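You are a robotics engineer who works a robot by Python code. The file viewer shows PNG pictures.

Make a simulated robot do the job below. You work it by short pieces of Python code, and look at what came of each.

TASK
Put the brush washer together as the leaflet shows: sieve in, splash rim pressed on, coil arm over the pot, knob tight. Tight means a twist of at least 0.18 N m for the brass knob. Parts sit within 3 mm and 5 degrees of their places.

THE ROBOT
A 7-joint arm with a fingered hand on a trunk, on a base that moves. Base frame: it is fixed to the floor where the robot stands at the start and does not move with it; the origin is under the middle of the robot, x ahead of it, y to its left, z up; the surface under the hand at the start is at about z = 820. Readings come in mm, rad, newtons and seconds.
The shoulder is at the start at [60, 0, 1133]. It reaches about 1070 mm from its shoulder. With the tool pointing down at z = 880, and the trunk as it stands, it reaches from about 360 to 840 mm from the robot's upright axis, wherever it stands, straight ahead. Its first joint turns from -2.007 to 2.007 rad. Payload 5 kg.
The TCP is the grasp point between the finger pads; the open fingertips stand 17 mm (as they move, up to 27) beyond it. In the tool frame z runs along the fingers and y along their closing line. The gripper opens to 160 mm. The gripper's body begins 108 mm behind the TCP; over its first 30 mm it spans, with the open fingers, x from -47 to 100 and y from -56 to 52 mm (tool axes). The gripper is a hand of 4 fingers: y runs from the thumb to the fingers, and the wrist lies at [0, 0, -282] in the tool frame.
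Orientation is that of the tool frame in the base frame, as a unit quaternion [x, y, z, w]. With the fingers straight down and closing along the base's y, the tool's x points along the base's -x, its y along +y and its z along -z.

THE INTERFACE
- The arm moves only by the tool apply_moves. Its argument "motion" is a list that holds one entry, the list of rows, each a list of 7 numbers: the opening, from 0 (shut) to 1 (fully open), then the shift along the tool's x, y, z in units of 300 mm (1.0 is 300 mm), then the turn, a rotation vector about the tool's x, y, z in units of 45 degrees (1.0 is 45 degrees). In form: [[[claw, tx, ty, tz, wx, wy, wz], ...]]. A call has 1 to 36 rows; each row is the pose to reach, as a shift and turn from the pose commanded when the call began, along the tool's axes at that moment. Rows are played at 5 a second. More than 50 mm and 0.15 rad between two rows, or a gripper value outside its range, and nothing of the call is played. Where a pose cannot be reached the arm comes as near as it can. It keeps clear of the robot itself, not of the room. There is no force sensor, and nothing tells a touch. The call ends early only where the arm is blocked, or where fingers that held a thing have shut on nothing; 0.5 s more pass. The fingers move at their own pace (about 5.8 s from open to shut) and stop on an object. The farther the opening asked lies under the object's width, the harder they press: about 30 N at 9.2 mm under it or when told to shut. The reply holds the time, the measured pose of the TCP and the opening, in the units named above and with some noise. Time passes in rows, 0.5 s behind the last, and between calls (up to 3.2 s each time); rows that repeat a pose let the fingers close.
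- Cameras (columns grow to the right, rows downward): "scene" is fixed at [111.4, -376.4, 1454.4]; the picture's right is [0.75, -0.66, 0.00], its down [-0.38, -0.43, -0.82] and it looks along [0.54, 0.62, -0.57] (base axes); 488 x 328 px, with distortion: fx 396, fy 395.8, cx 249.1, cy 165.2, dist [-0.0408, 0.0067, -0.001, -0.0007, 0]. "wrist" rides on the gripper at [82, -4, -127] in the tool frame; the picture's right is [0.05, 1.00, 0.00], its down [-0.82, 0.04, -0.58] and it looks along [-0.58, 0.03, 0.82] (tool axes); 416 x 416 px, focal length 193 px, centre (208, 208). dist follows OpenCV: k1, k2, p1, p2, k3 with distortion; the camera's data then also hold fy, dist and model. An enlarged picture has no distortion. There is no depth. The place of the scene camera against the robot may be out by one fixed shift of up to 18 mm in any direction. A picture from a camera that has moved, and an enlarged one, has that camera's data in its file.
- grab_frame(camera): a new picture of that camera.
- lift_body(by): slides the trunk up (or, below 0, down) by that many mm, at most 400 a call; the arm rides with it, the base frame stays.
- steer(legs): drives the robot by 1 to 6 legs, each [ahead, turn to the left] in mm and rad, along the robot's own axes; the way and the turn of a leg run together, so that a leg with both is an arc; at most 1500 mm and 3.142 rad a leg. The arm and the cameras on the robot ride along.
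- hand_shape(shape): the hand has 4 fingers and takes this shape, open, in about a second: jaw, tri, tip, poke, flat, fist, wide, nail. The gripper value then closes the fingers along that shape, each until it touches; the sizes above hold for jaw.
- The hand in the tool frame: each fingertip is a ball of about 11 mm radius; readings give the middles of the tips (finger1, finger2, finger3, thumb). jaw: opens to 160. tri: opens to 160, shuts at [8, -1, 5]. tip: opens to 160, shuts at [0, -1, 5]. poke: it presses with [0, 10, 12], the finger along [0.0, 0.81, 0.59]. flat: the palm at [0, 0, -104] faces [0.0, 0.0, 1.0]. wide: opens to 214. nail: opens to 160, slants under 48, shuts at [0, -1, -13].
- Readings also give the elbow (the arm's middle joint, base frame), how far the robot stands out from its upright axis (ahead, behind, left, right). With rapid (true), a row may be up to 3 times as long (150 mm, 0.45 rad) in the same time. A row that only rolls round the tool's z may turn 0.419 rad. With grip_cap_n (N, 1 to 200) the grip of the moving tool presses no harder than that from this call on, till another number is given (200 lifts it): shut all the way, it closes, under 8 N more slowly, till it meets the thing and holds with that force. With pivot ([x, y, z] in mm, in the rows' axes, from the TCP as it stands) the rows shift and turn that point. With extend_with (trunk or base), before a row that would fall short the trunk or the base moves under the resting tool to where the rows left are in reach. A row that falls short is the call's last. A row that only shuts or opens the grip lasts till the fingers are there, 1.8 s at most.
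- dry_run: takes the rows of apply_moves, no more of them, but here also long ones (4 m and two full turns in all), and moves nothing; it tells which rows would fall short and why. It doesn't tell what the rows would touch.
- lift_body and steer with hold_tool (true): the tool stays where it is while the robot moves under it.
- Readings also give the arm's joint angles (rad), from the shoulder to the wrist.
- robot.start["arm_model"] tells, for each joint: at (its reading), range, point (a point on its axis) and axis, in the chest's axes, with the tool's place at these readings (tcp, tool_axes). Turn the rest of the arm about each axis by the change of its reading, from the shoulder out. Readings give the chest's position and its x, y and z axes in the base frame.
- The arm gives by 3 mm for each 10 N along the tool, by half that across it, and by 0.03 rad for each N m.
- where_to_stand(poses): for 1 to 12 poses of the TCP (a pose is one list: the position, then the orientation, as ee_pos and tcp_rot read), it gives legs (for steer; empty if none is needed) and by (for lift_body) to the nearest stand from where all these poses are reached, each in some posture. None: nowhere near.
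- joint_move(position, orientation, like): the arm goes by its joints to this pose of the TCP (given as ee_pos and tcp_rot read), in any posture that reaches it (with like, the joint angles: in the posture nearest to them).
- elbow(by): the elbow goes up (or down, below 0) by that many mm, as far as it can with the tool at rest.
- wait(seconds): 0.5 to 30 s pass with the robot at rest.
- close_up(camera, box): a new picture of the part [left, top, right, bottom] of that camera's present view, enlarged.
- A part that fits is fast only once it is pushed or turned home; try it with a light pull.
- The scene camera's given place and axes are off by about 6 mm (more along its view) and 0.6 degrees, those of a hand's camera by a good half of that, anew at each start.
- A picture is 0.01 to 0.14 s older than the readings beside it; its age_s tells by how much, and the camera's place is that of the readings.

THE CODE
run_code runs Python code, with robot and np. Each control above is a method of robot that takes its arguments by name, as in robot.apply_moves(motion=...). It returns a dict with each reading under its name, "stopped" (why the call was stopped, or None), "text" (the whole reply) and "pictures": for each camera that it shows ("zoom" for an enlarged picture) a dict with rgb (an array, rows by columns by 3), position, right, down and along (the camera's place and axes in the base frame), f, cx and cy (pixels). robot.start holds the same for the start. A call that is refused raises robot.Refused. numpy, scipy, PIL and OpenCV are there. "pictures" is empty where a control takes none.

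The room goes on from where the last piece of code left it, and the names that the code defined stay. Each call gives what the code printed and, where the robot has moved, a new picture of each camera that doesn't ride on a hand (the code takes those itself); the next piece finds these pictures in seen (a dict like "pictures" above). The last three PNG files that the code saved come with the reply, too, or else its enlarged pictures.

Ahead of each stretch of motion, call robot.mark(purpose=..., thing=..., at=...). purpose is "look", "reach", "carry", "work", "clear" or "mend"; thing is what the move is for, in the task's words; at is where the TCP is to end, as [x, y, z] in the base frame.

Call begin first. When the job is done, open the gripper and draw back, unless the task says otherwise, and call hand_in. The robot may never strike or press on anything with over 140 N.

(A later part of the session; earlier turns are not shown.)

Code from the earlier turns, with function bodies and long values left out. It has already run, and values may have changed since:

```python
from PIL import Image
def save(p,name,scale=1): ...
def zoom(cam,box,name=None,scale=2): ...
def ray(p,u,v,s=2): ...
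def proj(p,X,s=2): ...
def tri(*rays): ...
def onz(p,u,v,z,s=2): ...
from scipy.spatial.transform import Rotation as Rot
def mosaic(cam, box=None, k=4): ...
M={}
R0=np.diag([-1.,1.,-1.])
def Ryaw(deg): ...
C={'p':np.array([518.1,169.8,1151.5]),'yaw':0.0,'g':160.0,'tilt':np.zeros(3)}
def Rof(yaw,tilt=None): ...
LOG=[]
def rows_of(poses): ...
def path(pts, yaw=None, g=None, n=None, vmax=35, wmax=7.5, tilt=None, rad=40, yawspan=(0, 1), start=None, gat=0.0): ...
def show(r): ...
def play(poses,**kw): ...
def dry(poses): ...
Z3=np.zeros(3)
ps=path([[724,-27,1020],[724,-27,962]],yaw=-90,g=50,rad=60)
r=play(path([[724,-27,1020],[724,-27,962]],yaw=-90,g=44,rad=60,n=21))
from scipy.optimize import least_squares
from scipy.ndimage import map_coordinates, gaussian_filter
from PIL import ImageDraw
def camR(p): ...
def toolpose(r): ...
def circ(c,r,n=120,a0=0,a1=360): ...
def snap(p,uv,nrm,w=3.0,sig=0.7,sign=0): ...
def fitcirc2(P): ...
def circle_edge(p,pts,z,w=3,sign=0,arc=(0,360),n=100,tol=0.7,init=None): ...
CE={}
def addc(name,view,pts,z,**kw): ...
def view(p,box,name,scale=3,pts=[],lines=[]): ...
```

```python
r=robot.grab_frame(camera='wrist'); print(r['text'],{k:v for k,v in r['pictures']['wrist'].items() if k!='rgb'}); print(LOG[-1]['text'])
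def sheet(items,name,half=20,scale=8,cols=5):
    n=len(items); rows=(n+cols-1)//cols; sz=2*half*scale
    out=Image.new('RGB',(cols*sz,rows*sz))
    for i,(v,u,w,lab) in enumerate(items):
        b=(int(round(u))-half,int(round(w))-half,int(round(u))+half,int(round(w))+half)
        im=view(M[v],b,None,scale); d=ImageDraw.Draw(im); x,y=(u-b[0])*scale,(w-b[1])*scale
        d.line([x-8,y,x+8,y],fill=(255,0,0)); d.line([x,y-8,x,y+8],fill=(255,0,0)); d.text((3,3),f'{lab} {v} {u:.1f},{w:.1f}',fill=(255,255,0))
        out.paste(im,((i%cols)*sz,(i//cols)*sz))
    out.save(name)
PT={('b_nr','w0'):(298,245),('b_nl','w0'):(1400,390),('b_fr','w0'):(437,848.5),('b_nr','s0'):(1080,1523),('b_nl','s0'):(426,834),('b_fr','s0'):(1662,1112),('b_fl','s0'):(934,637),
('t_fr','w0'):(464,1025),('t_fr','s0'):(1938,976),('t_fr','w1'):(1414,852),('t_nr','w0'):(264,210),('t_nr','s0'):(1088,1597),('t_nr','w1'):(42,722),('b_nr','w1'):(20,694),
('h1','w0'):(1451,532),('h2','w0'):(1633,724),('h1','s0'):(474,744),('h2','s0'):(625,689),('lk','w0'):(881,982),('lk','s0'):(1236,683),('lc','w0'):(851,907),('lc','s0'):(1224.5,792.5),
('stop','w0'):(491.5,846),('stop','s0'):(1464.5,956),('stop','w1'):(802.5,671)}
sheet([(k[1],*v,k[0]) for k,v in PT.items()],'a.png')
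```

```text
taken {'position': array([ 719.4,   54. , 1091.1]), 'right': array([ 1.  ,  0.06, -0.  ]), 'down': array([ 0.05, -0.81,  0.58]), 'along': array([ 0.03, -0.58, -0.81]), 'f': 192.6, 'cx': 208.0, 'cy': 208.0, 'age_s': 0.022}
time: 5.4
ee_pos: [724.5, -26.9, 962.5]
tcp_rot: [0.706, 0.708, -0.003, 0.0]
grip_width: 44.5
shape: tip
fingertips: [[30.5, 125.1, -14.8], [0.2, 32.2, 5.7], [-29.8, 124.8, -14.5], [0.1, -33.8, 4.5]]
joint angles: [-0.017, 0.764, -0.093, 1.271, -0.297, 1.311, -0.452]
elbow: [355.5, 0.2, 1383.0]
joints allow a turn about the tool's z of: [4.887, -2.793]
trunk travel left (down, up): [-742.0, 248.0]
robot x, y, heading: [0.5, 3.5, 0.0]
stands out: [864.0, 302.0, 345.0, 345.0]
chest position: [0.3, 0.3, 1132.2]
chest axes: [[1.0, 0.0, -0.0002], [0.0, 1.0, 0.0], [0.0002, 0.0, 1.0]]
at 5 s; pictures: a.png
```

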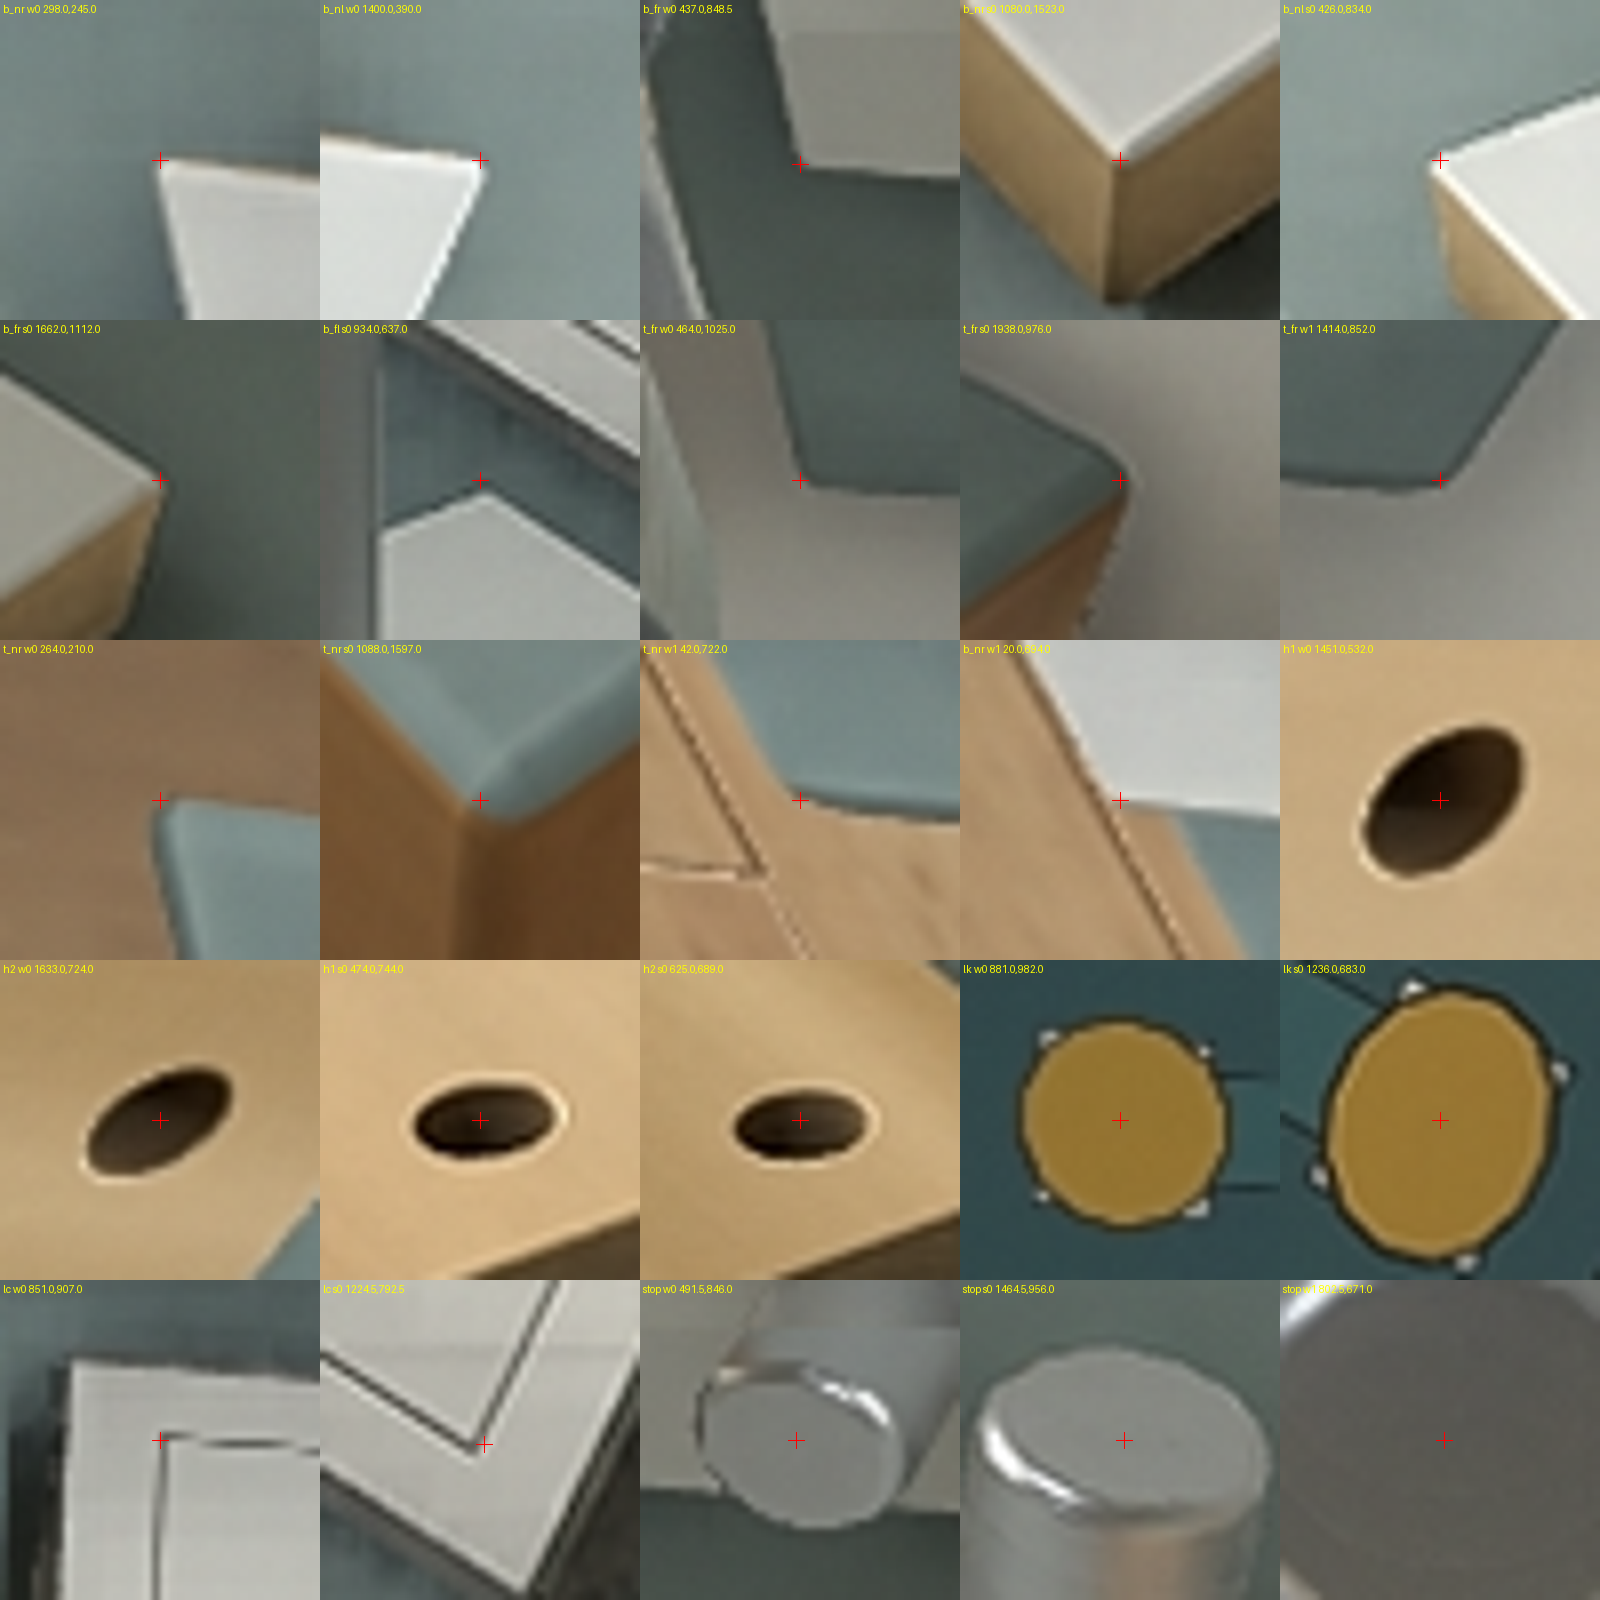

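```python
PT.update({('b_nr','w0'):(297.8,245.3),('b_nl','w0'):(1400.7,390.3),('b_fr','w0'):(437.3,848.6),('b_nr','s0'):(1079.7,1523),('b_nl','s0'):(424.7,834.5),('b_fr','s0'):(1662.5,1112.7),('b_fl','s0'):(934.7,638.2),('b_nr','w1'):(19,694),
('h1','w0'):(1451.5,532),('h2','w0'):(1632.9,724.2),('h1','s0'):(474.5,744.1),('h2','s0'):(625.1,689.6),('lk','w0'):(881.5,982.3),('lk','s0'):(1236,683.6),('lc','w0'):(851.5,906.5),('lc','s0'):(1223.2,793.3),
('stop','w0'):(491.7,847),('stop','s0'):(1464.8,955),('stop','w1'):(802.5,672)})
SIG={'t_fr':2.5,'t_nr':2.5,'stop':1.0}
# hand points: (view, index of fingertip, pixel, sigma)
HP=[('w1',1,(980,796),5),('w1',3,(660,785),7),('s1',1,(456,541),3),('s0',0,(612,383),4),('s0',1,(678,364),4),('s0',2,(738,346),4),('w0',0,(1312,678),8),('w0',1,(1250,806),8)]
CI={'sieve':[718,-25,838,45],'ringo':[523,145,848,55],'ringi':[523,145,848,34],'poto':[653,188,931,49],'poti':[653,188,931,46]}
VERT=[('stop','sieve'),('ringo','ringi'),('poto','poti')]
SAMEZ=[('b_nr','b_nl'),('b_nr','b_fr'),('b_nr','b_fl'),('t_nr','t_fr'),('h1','h2'),('ringo','ringi'),('poto','poti')]
CAL={}
def corr(p,x,xv=None):
    R=camR(p); pos=np.array(p['position'],float)+R@x[3:6]; R=R@Rot.from_rotvec(x[:3]/1000).as_matrix()
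    if xv is not None: pos=pos+xv[3:6]; R=Rot.from_rotvec(xv[:3]/1000).as_matrix()@R
    q=dict(p); q.update(position=pos,right=R[:,0],down=R[:,1],along=R[:,2],f=p['f']*(1+x[6]/1000)); return q
def onzv(p,e,z):
    d=p['along'][None]+p['right'][None]*((e[:,0:1]-p['cx'])/p['f'])+p['down'][None]*((e[:,1:2]-p['cy'])/p['f'])
    return p['position']+d*((z-p['position'][2])/d[:,2:3])
G={}
def BA(sv=0.7,sr=1.0,sf=0.3,verbose=True):
    pn=sorted({k[0] for k in PT}); cn=sorted({k[0] for k in CE}); vs=sorted({k[1] for k in PT}|{k[1] for k in CE}|{h[0] for h in HP}); wv=[v for v in vs if v[0]=='w']
    x0=[np.zeros(14),np.zeros(6*len(wv))]
    for n in pn:
        rs=[ray(M[k[1]],*u,1) for k,u in PT.items() if k[0]==n]
        x0.append(G[n] if n in G else tri(*rs)[0] if len(rs)>1 else rs[0][0]+rs[0][1]*(830-rs[0][0][2])/rs[0][1][2])
    for n in cn: x0.append(G.get(n,CI.get(n)))
    x0=np.concatenate(x0)
    def unpack(x):
        cams={v:(corr(M[v],x[:7],x[14+6*wv.index(v):20+6*wv.index(v)]) if v[0]=='w' else corr(M[v],x[7:14])) for v in vs}
        o=14+6*len(wv); g={n:x[o+3*i:o+3*i+3] for i,n in enumerate(pn)}; o+=3*len(pn); g.update({n:x[o+4*i:o+4*i+4] for i,n in enumerate(cn)})
        return cams,g
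    def res(x,rep=False):
        cams,g=unpack(x); R={}
        R['prior']=np.r_[x[:3]/6,x[3:6]/3.5,x[6]/sf,x[7:10]/10,x[10:13]/12,x[13]/sf]
        for i,v in enumerate(wv): R['pose',v]=np.r_[x[14+6*i:17+6*i]/sr,x[17+6*i:20+6*i]/sv]
        for k,u in PT.items(): R[k]=(proj(cams[k[1]],g[k[0]],1)-u)/SIG.get(k[0],0.6)
        for k,e in CE.items():
            c=g[k[0]]; p=cams[k[1]]; P=onzv(p,e,c[2]); R[k]=(np.linalg.norm(P[:,:2]-c[:2],axis=1)-c[3])/(np.linalg.norm(c[:3]-p['position'])/p['f'])/(0.5*np.sqrt(len(e)/6))
        for v,i,u,s in HP:
            Rt,pt=toolpose(M[v]['r']); R['tip',v,i]=(proj(cams[v],pt+Rt@np.array(M[v]['r']['fingertips'][i]),1)-u)/s
        for a,b in VERT:
            if a in g and b in g: R['v',a,b]=(g[a][:2]-g[b][:2])/0.1
        for a,b in SAMEZ:
            if a in g and b in g: R['z',a,b]=np.array([g[a][2]-g[b][2]])/0.1
        return R if rep else np.concatenate(list(R.values()))
    s=least_squares(res,x0,loss='soft_l1',f_scale=2); cams,g=unpack(s.x); G.update(g); CAL.update(w=s.x[:7],s=s.x[7:14],cams=cams)
    sd=np.sqrt(np.diag(np.linalg.pinv(s.jac.T@s.jac))); _,gs=unpack(sd)
    print('wrist',s.x[:7],sd[:7],'\nscene',s.x[7:14],sd[7:14],'cost',s.cost)
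    for i,v in enumerate(wv): print(v,s.x[14+6*i:20+6*i])
    for n in g: print(n,g[n],gs[n])
    if verbose: print({k:round(float(np.sqrt((v**2).sum())),1) for k,v in res(s.x,True).items() if (v**2).sum()>2})
def cal(p): return corr(p,CAL['w' if p['position'][2]<1440 or abs(p['position'][0]-111.4)>1 else 's'])
BA()
BA(sf=10)
```

```text
wrist [ 0.58  1.67 -2.76  1.58 -1.81 -2.1   0.08] [1.69 2.14 2.86 0.88 0.82 0.95 0.3 ] 
scene [-4.83 -6.15 -7.38 -2.84  5.36 12.17 -0.02] [1.35 2.9  1.9  2.42 1.37 1.85 0.3 ] cost 868.2380284238703
w0 [-0.63 -0.17 -0.01  0.35 -0.05  0.31]
w1 [ 0.19 -0.62  0.1   0.11  0.47 -0.29]
b_fl [807.94 437.67 832.9 ] [2.02 1.6  1.41]
b_fr [ 778.46 -101.18  832.88] [0.94 0.95 1.41]
b_nl [459.72 455.42 832.9 ] [1.4  1.63 1.4 ]
b_nr [430.42 -82.03 832.9 ] [0.79 0.89 1.4 ]
h1 [525.58 517.52 832.21] [1.69 2.1  1.97]
h2 [635.63 694.61 832.19] [2.47 3.03 1.97]
lc [817.57 201.33 832.63] [1.47 0.94 1.63]
lk [847.09 224.42 881.91] [1.59 1.01 1.52]
stop [717.89 -23.28 908.17] [0.67 0.67 1.26]
t_fr [ 986.54 -130.69  820.09] [1.89 1.73 1.61]
t_nr [ 418.21 -100.32  820.09] [1.01 1.09 1.61]
poti [656.01 190.75 922.73  46.78] [0.82 0.61 1.18 0.15]
poto [656.01 190.75 922.74  49.93] [0.82 0.61 1.18 0.16]
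ringi [521.55 145.82 845.94  34.71] [0.63 0.71 1.34 0.12]
ringo [521.58 145.8  845.94  54.98] [0.63 0.71 1.34 0.17]
sieve [717.93 -23.29 836.52  45.25] [0.67 0.67 1.38 0.15]
{'prior': 1.9, ('b_nl', 's0'): 1.4, ('h1', 'w0'): 1.5, ('h2', 'w0'): 3.6, ('h1', 's0'): 2.4, ('h2', 's0'): 296.4, ('sieve', 'w1'): 1.9, ('sieve', 'w0'): 2.5, ('sieve', 's0'): 2.0, ('ringo', 'w0'): 2.1, ('ringi', 'w0'): 3.5, ('ringo', 's0'): 1.4, ('ringi', 's0'): 2.5, ('poto', 'w0'): 1.5, ('poti', 'w0'): 1.6, ('poto', 's0'): 1.7, ('poti', 's0'): 1.6, ('tip', 's1', 1): 1.5}
wrist [-1.22 -0.4  -2.29  1.74 -2.18 -6.22 14.29] [1.87 2.24 2.9  0.89 0.83 1.62 4.74] 
scene [-4.2  -4.19 -7.65 -3.94  5.35 13.47  3.05] [1.47 2.96 1.87 2.46 1.43 4.71 5.73] cost 862.6641860902914
w0 [-0.53 -0.34 -0.17  0.15 -0.16  0.43]
w1 [ 0.31 -0.48  0.22  0.21  0.34 -0.32]
b_fl [807.71 435.44 834.32] [2.11 1.87 1.43]
b_fr [ 777.97 -100.37  834.29] [0.97 0.97 1.42]
b_nl [461.23 452.99 834.32] [1.46 1.85 1.42]
b_nr [431.03 -81.37 834.32] [0.79 0.93 1.42]
h1 [526.98 514.36 833.65] [1.73 2.5  2.04]
h2 [636.76 688.96 833.64] [2.49 3.79 2.04]
lc [816.27 199.89 834.77] [1.65 1.05 1.74]
lk [845.4  222.72 883.81] [1.8  1.15 1.6 ]
stop [717.66 -22.84 908.97] [0.68 0.67 1.24]
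t_fr [ 984.25 -130.11  821.56] [2.05 1.74 1.63]
t_nr [418.95 -99.62 821.57] [1.02 1.14 1.63]
poti [655.88 189.84 923.86  46.53] [0.83 0.69 1.19 0.18]
poto [655.87 189.84 923.88  49.65] [0.83 0.69 1.19 0.19]
ringi [522.25 145.34 847.3   34.55] [0.66 0.74 1.37 0.13]
ringo [522.27 145.32 847.31  54.72] [0.66 0.74 1.37 0.19]
sieve [717.69 -22.86 837.91  45.1 ] [0.68 0.67 1.4  0.16]
{'prior': 2.9, ('b_nl', 's0'): 1.5, ('h1', 'w0'): 1.8, ('h2', 'w0'): 3.5, ('h1', 's0'): 3.1, ('h2', 's0'): 293.9, ('sieve', 'w1'): 1.4, ('sieve', 'w0'): 1.9, ('sieve', 's0'): 1.8, ('ringo', 'w0'): 2.6, ('ringi', 'w0'): 3.1, ('ringo', 's0'): 1.5, ('ringi', 's0'): 2.4, ('poto', 'w0'): 1.5, ('poti', 'w0'): 1.6, ('poto', 's0'): 1.7, ('poti', 's0'): 1.6}
at 5 s; pictures: none, as the robot has not moved
```

```python
PT[('h2','s0')]=(484.3,574.2); SIG['h2']=1.0
BA(sf=10,verbose=False); BA()
cw0,cw1,cs0=CAL['cams']['w0'],CAL['cams']['w1'],CAL['cams']['s0']
sv=G['sieve']; 
def ring_lines(p,c,lst): return [proj(p,np.r_[circ([c[0],c[1],z],r),circ([c[0],c[1],z],r)[:1]],1) for z,r in lst]
view(cs0,(1420,930,1510,1020),'a.png',8,lines=ring_lines(cs0,sv,[(G['stop'][2]-1,8),(G['stop'][2]-17,8)]))
view(cw0,(740,610,1100,930),'b.png',4,lines=ring_lines(cw0,G['poti'],[(860,41),(860,47),(843,50)]))
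```

```text
wrist [-1.52  0.73 -0.6   1.5  -2.51 -4.29  8.11] [1.87 2.23 2.9  0.89 0.82 1.53 4.42] 
scene [-6.88 -2.07 -6.48 -6.12  3.16  7.29  8.38] [1.4  2.93 1.88 2.44 1.41 4.61 5.68] cost 27.92711543789701
w0 [-0.42 -0.42  0.22  0.23 -0.22  0.26]
w1 [ 0.37 -0.43 -0.2   0.27  0.41 -0.2 ]
b_fl [808.09 435.06 833.01] [2.12 1.86 1.44]
b_fr [ 778.42 -100.93  832.99] [0.96 0.97 1.43]
b_nl [461.32 454.65 833.01] [1.46 1.84 1.43]
b_nr [430.57 -81.09 833.01] [0.8  0.93 1.43]
h1 [527.04 515.61 833.02] [1.71 2.31 1.82]
h2 [637.03 693.4  833.02] [2.5  3.48 1.82]
lc [817.76 200.59 832.73] [1.64 1.05 1.74]
lk [847.13 223.5  881.89] [1.79 1.14 1.59]
stop [717.84 -23.02 908.2 ] [0.68 0.67 1.27]
t_fr [ 985.81 -131.1   820.18] [2.06 1.75 1.64]
t_nr [418.39 -99.36 820.18] [1.02 1.13 1.63]
poti [656.1  190.23 923.11  46.59] [0.83 0.68 1.2  0.18]
poto [656.1  190.23 923.12  49.73] [0.83 0.68 1.21 0.19]
ringi [522.01 145.83 846.58  34.59] [0.66 0.74 1.38 0.13]
ringo [522.03 145.82 846.58  54.8 ] [0.66 0.74 1.38 0.19]
sieve [717.89 -23.04 836.84  45.21] [0.68 0.67 1.41 0.16]
wrist [-1.37  2.15  0.06  1.32 -2.47 -2.29  0.03] [1.67 2.14 2.8  0.88 0.81 0.95 0.3 ] 
scene [-6.46 -2.57 -6.15 -6.06  3.78 12.08  0.01] [1.31 2.81 1.88 2.34 1.34 1.85 0.3 ] cost 29.83757675685246
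w0 [-0.37 -0.36  0.5   0.31 -0.22  0.17]
w1 [ 0.32 -0.42 -0.46  0.26  0.46 -0.16]
b_fl [809.05 436.97 832.32] [2.   1.59 1.41]
b_fr [ 778.69 -101.45  832.3 ] [0.95 0.95 1.41]
b_nl [460.58 456.48 832.32] [1.39 1.6  1.41]
b_nr [430.2  -81.12 832.32] [0.79 0.87 1.41]
h1 [526.53 518.11 832.19] [1.68 1.94 1.79]
h2 [637.09 697.76 832.18] [2.46 2.68 1.79]
lc [819.14 201.52 831.45] [1.45 0.94 1.64]
lk [848.73 224.55 880.9 ] [1.57 1.01 1.53]
stop [718.03 -23.25 907.73] [0.67 0.67 1.27]
t_fr [ 987.47 -131.82  819.49] [1.91 1.73 1.62]
t_nr [417.97 -99.37 819.5 ] [1.01 1.08 1.61]
poti [656.34 190.84 922.55  46.8 ] [0.82 0.61 1.19 0.15]
poto [656.33 190.84 922.56  49.95] [0.82 0.61 1.19 0.16]
ringi [521.69 146.28 845.76  34.7 ] [0.63 0.7  1.34 0.12]
ringo [521.72 146.27 845.77  54.97] [0.63 0.7  1.34 0.17]
sieve [718.08 -23.27 836.07  45.34] [0.67 0.66 1.38 0.15]
{'prior': 1.9, ('sieve', 'w1'): 1.7, ('sieve', 'w0'): 2.0, ('sieve', 's0'): 1.9, ('ringo', 'w0'): 2.2, ('ringi', 'w0'): 3.3, ('ringo', 's0'): 1.5, ('ringi', 's0'): 2.4, ('poto', 's0'): 1.4, ('tip', 's1', 1): 1.5}
at 5 s; pictures: a.png, b.png
```

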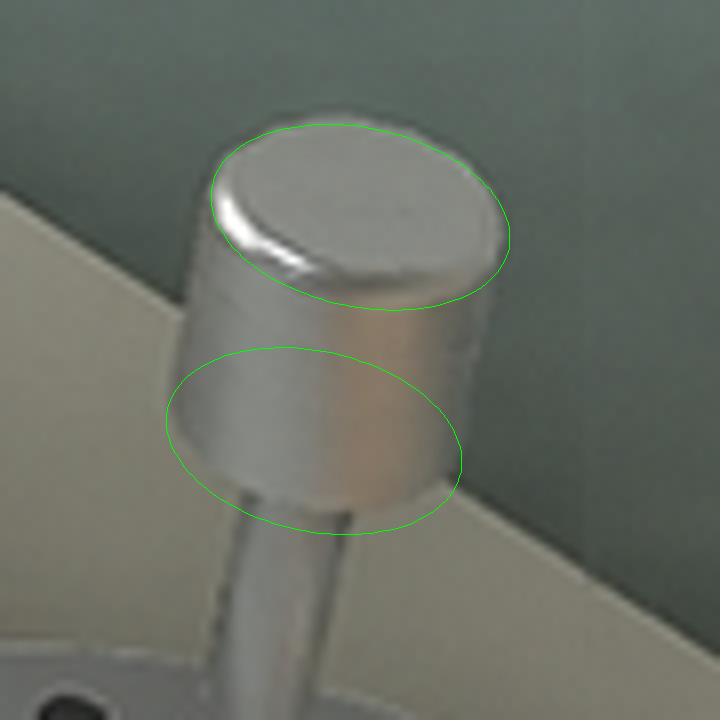

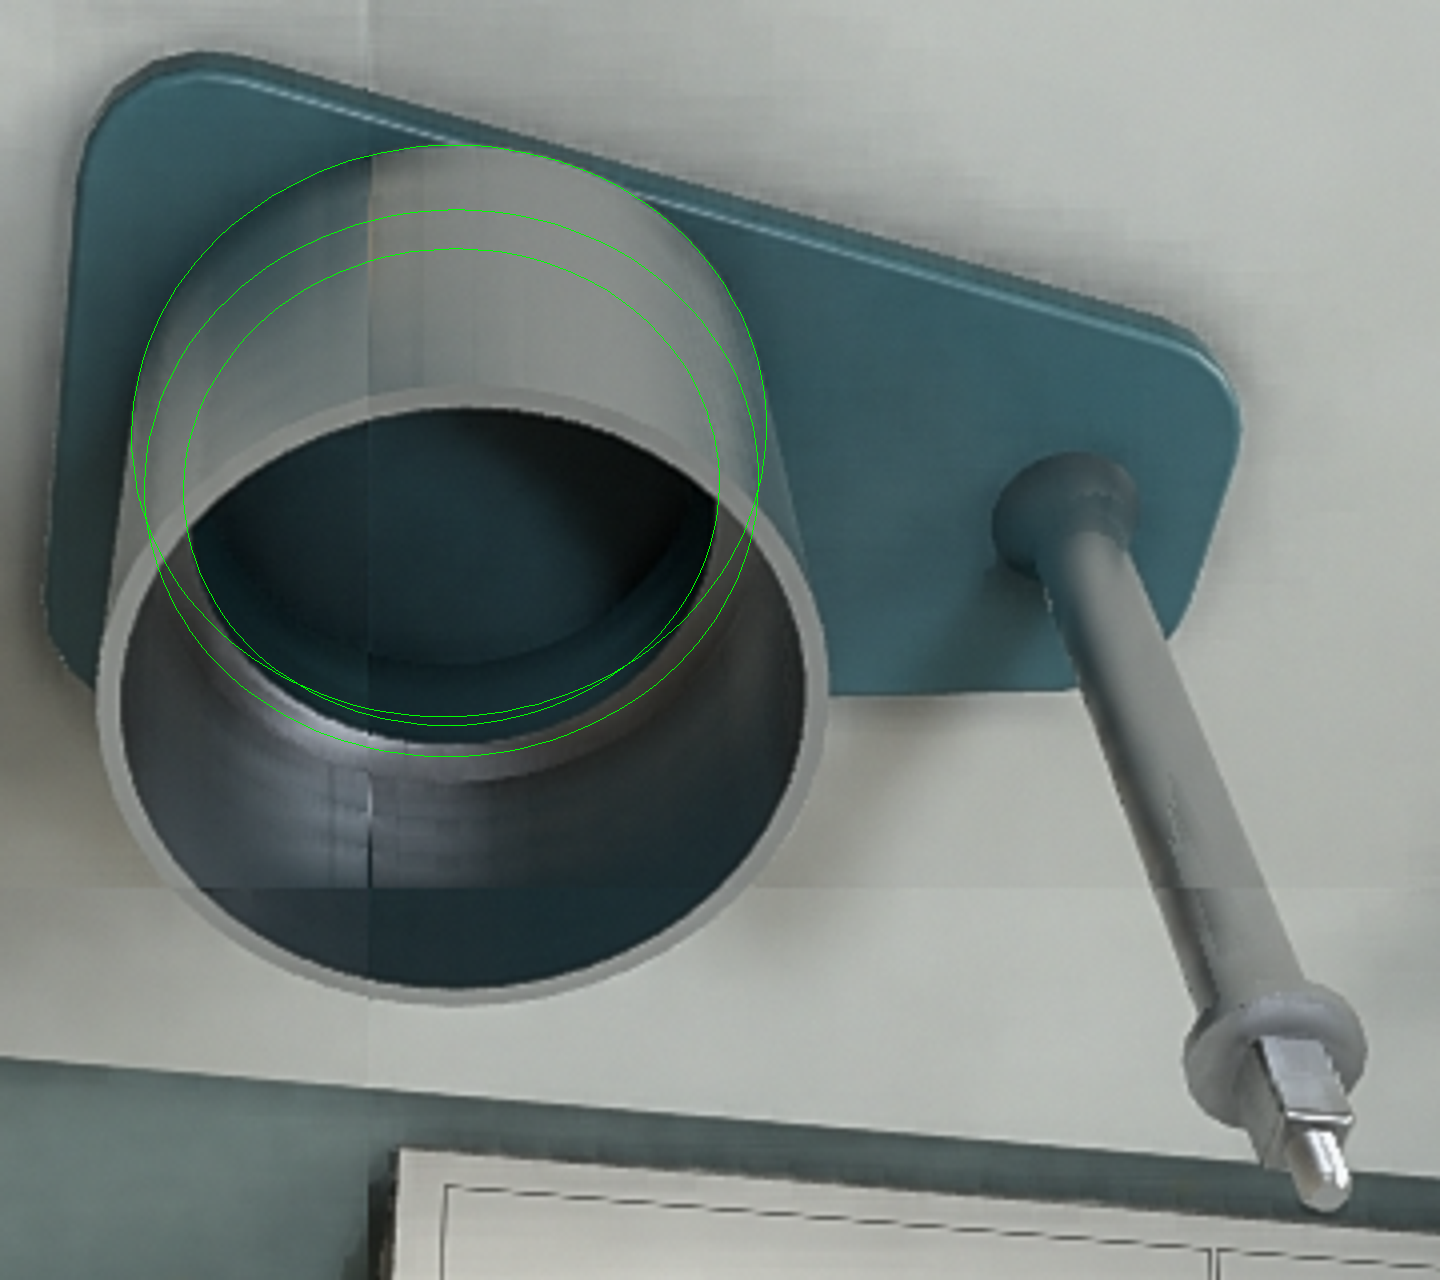

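```python
robot.mark(purpose='reach',thing='sieve',at=[718.5,-23.3,905])
r=play(path([[718.5,-23.3,930],[718.5,-23.3,904.8]],g=28,n=6,rad=15))
def look(n,r,wbox=None,sbox=None,kw=4,ks=6):
    if wbox is not None:
        M['w%d'%n]=mosaic('wrist',wbox,kw); M['w%d'%n]['r']=r
        Rt,pt=toolpose(r); print('cam in tool',Rt.T@(M['w%d'%n]['position']-pt))
    if sbox is not None:
        M['s%d'%n]=mosaic('scene',sbox,ks); M['s%d'%n]['r']=r
look(2,r,[104,104,312,312],[315,150,396,240])
p=cal(M['w2']); Rt,pt=toolpose(r); tips=pt+np.array(r['fingertips'])@Rt.T; print(tips)
view(p,(0,0,832,832),'a.png',1.5,pts=[proj(p,tips,1)],lines=ring_lines(p,sv,[(907,8),(900,8),(836,45.3)]))
p=cal(M['s2']); view(p,(0,0,*p['rgb'].shape[1::-1]),'b.png',2,pts=[proj(p,tips,1)],lines=ring_lines(p,sv,[(907,8),(836,45.3)]))
```

```text
stopped None t 7.1 ee [717.9, -22.0, 906.0] cmd [718.5 -23.3 904.8] yaw -90.0 roterr deg [-0.24  0.24  0.16] grip 28.1 
 tips [[30.5, 125.1, -14.8], [0.7, 24.0, 5.1], [-29.8, 124.8, -14.5], [-0.2, -27.3, 4.0]] 
 q [-0.017, 0.813, -0.082, 1.339, -0.25, 1.168, -0.4] chest [0.1, 0.4, 1132.2]
cam in tool [  80.97   -5.21 -127.82]
[[842.97   8.92 920.14]
 [741.88 -21.25 900.8 ]
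 [842.84 -51.39 920.1 ]
 [690.58 -22.29 902.12]]
at 7 s; pictures: scene, a.png, b.png
```

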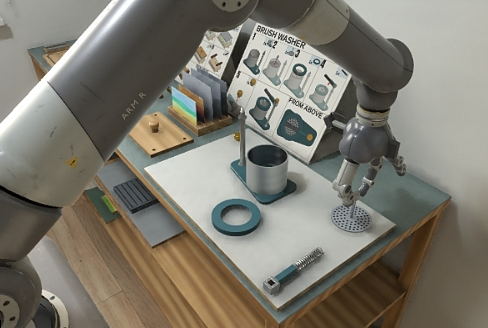

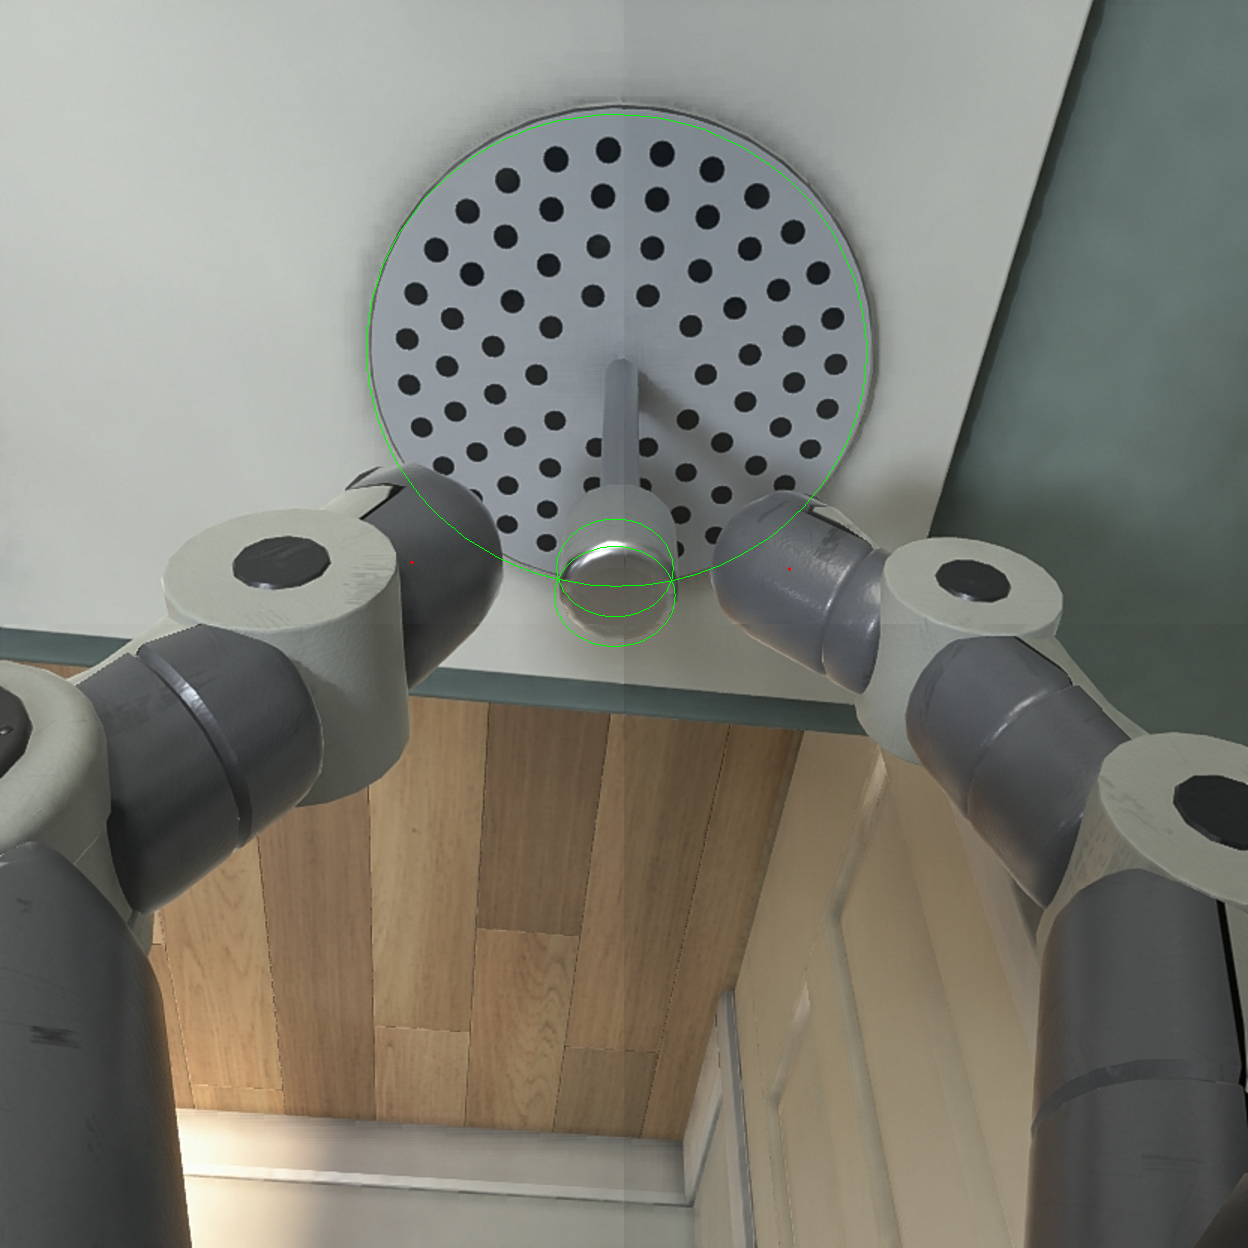

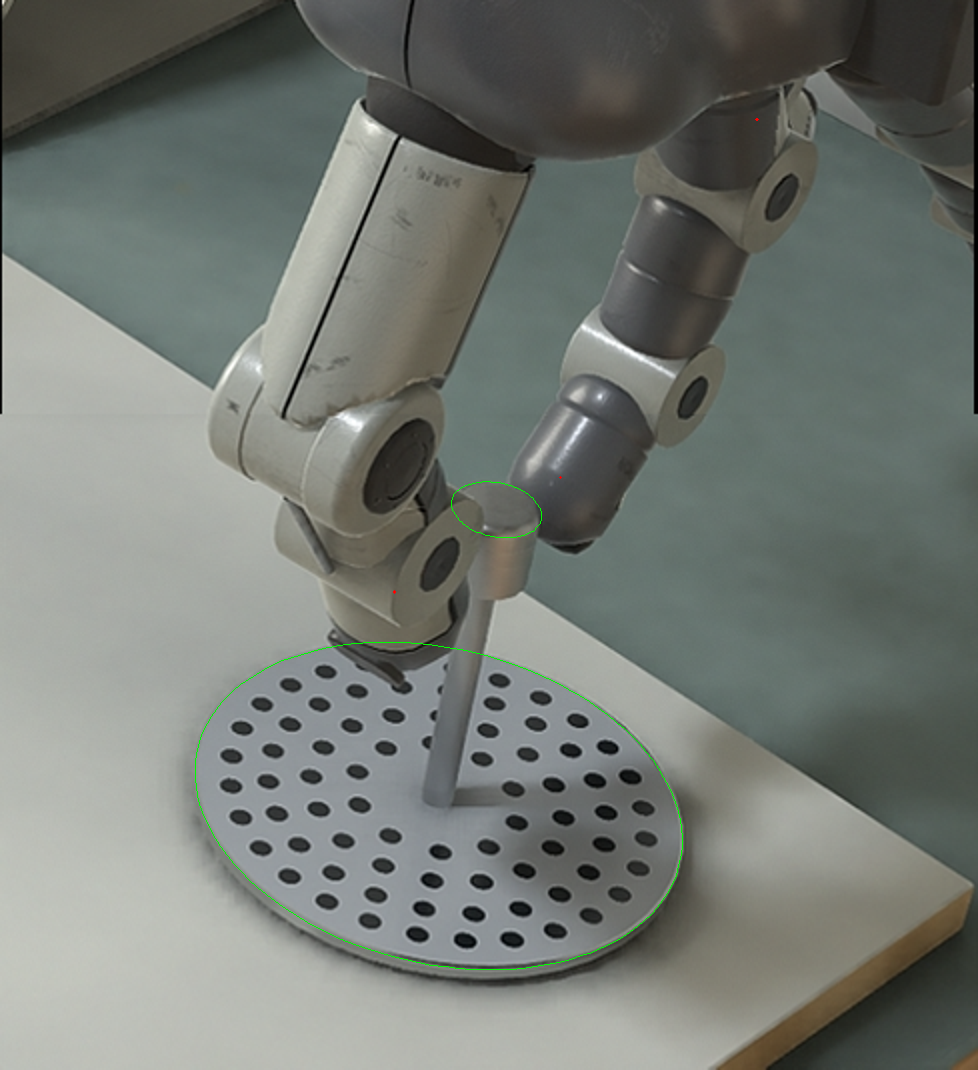

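```python
addc('sieve','w2',[(248,232),(412,72),(580,232),(310,104),(520,112)],838)
def hold(g,n=1,dp=Z3): return [(C['p']+dp,C['yaw'],g,C['tilt'])]*n
r=play(hold(0,2,np.array([0.7,0,0])),grip_cap_n=12)
if 11<r['grip_width']<19:
    robot.mark(purpose='carry',thing='sieve',at=[657.3,190.8,939])
    r=play(path([[719,-23.3,935],[690,70,1022],[657.3,190.8,1022],[657.3,190.8,1004]],rad=50))
    look(3,r,[104,0,312,312],[215,90,315,210])
    p=cal(M['w3']); view(p,(0,0,832,1248),'a.png',1.3,lines=ring_lines(p,G['poti'],[(922.5,50)]))
    p=cal(M['s3']); view(p,(0,0,*p['rgb'].shape[1::-1]),'b.png',2)
```

```text
sieve w2 67 [717.17 -24.23] 44.61
stopped None t 8.8 ee [719.4, -23.0, 905.4] cmd [719.2 -23.3 904.8] yaw -90.0 roterr deg [-0.24  0.24  0.16] grip 12.4 
 tips [[29.5, 106.6, -2.1], [0.3, 14.3, 5.3], [-30.2, 107.6, -2.3], [0.2, -18.0, 4.0]] 
 q [-0.017, 0.819, -0.082, 1.332, -0.251, 1.171, -0.4] chest [0.2, 0.4, 1132.2]
stopped stopped in row 10: the held thing left the tool; the commanded pose is now the measured one t 11.1 ee [661.9, 172.8, 1018.1] cmd [ 657.3  190.8 1004. ] yaw -90.0 roterr deg [-0.32 -0.    0.24] grip 0.0 
 tips [[30.4, 124.8, -14.2], [-0.5, 8.1, 6.6], [-29.0, 124.1, -13.9], [0.4, -11.6, 5.5]] 
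 q [-0.325, 0.606, -0.065, 1.395, -0.346, 1.351, -0.129] chest [0.2, 0.8, 1132.2]
time: 11.1
ee_pos: [661.9, 172.8, 1018.1]
tcp_rot: [0.706, 0.709, -0.002, 0.002]
grip_width: 0.0
shape: tip
fingertips: [[30.4, 124.8, -14.2], [-0.5, 8.1, 6.6], [-29.0, 124.1, -13.9], [0.4, -11.6, 5.5]]
joint angles: [-0.325, 0.606, -0.065, 1.395, -0.346, 1.351, -0.129]
elbow: [299.4, 78.8, 1425.3]
joints allow a turn about the tool's z of: [4.712, -3.142]
trunk travel left (down, up): [-742.0, 248.0]
robot x, y, heading: [0.5, 3.5, 0.0]
stands out: [801.0, 302.0, 345.0, 345.0]
chest position: [0.2, 0.8, 1132.2]
chest axes: [[1.0, 0.0, -0.0001], [0.0, 1.0, -0.0004], [0.0001, 0.0004, 1.0]]
stopped in row 10: the held thing left the tool; the commanded pose is now the measured one
cam in tool [  80.     -4.36 -128.25]
at 11 s; pictures: scene, a.png, b.png
```

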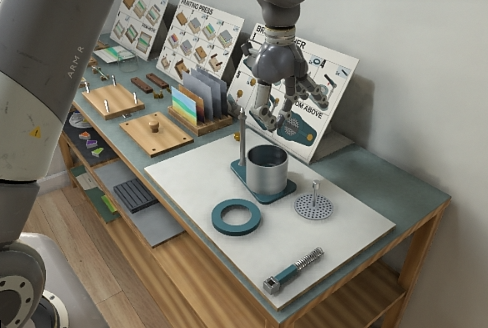

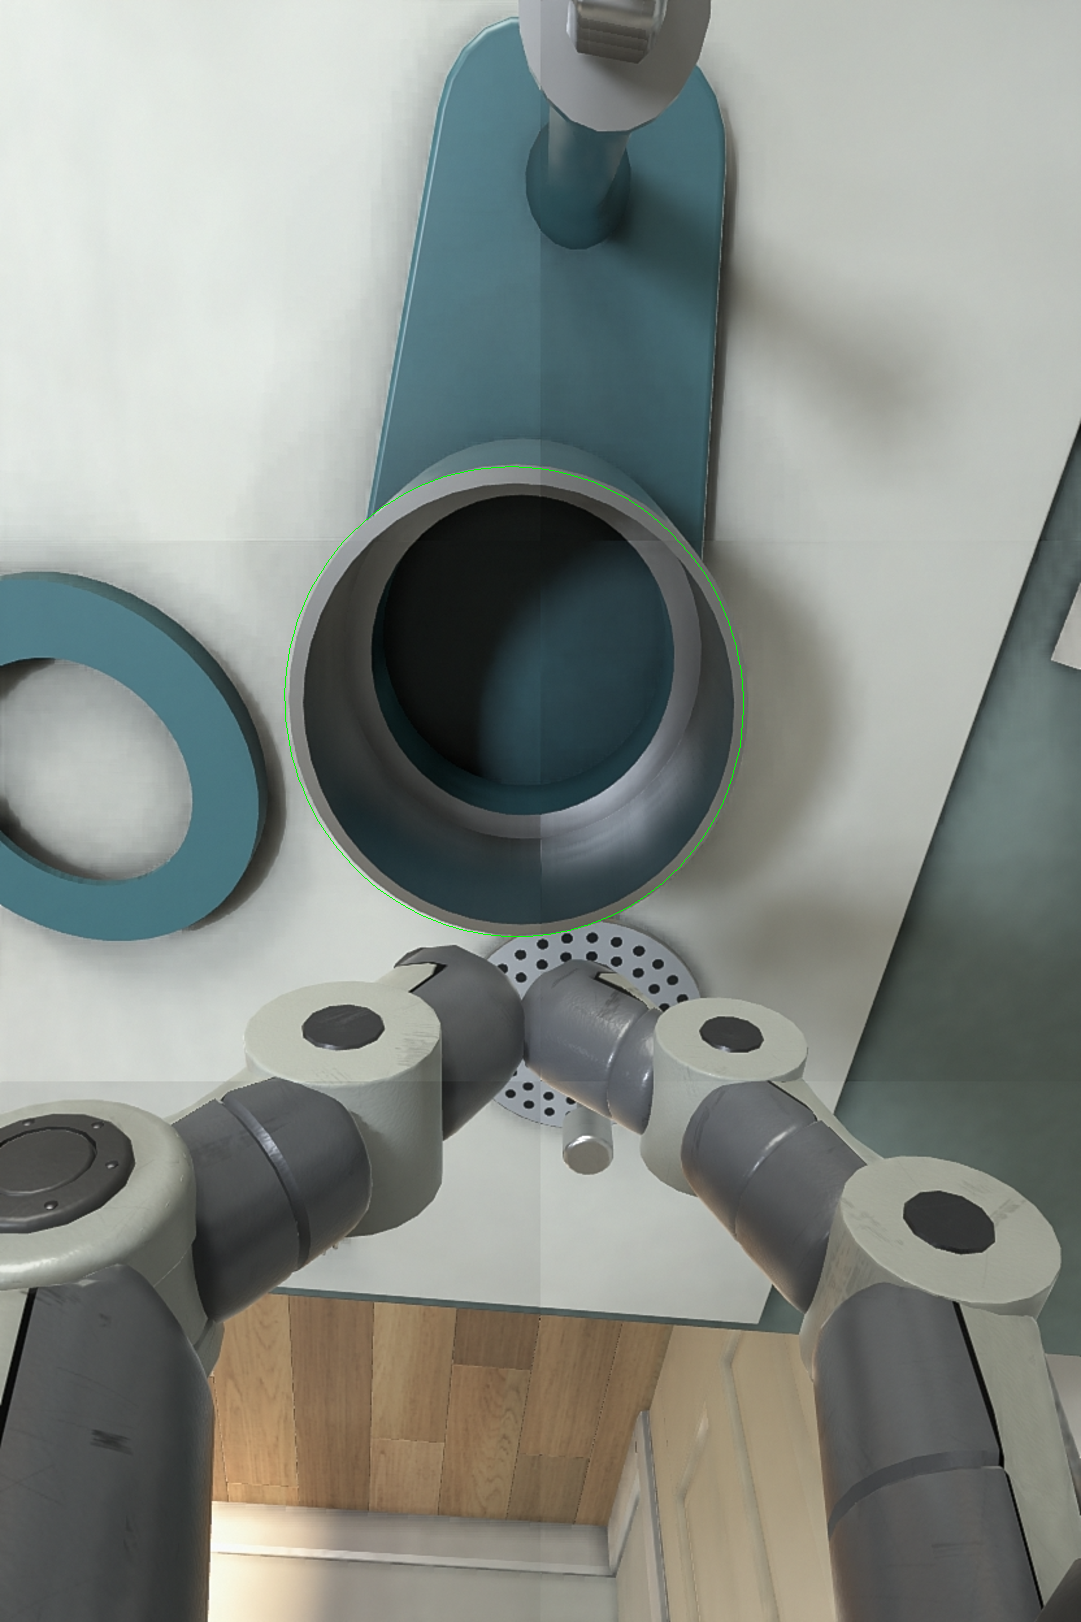

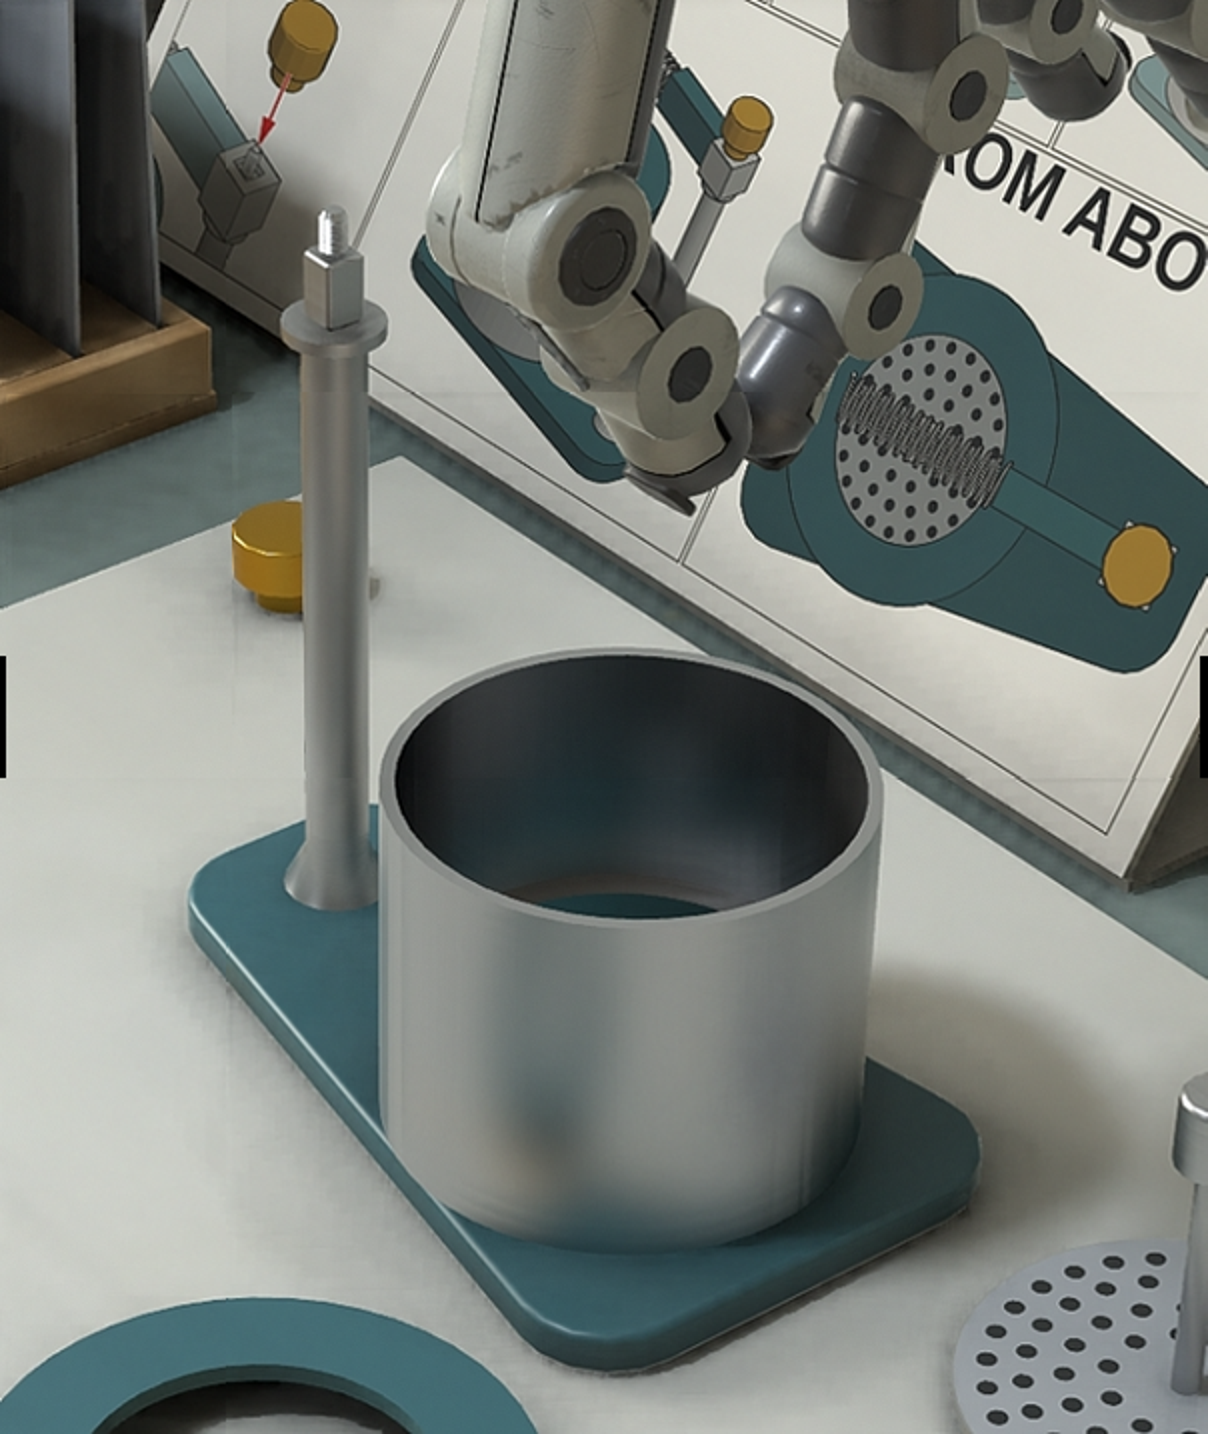

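```python
def sync(r):
    R=Rot.from_quat(r['tcp_rot']).as_matrix()
    e=Rot.from_matrix(R@Ryaw(C['yaw']).T).as_rotvec(); C['yaw']+=np.degrees(e[2])
    C['tilt']=Rot.from_matrix(R@Ryaw(C['yaw']).T).as_rotvec(); C['p']=np.array(r['ee_pos'],float); print(C)
sync(LOG[-1])
def autoc(name,v,w=5,src=None,**kw):
    g=G[src or name]; p=cal(M[v]); e,c,r=circle_edge(p,None,g[2],w=w,init=(g[:2].copy(),g[3]),**kw); CE[(name,v)]=e; print(name,v,len(e),c,round(r,2))
autoc('sieve','w2',6,sign=-1)
autoc('poto','w3',4); autoc('poti','w3',4); autoc('ringo','w3',4,arc=(-90,10)); autoc('ringi','w3',3,arc=(20,90),n=30)
M['s3b']=mosaic('scene',[275,172,356,226],6); M['s3b']['r']=LOG[-1]
save(M['s3b'],'a.png',2)
view(M['w3'],(280,690,600,920),'b.png',4)
print(robot.start['arm_model'].keys())
```

```text
{'p': array([ 661.9,  172.8, 1018.1]), 'yaw': np.float64(-89.75705070933817), 'g': 0.0, 'tilt': array([-0.01, -0.  ,  0.  ])}
sieve w2 69 [718.83 -22.12] 45.18
poto w3 92 [657.25 191.27] 50.03
poti w3 100 [657.24 191.25] 46.95
ringo w3 98 [523.12 146.77] 54.72
ringi w3 30 [522.8  146.87] 34.93
dict_keys(['at', 'range', 'point', 'axis', 'slides', 'tcp', 'tool_axes'])
at 11 s; pictures: a.png, b.png
```

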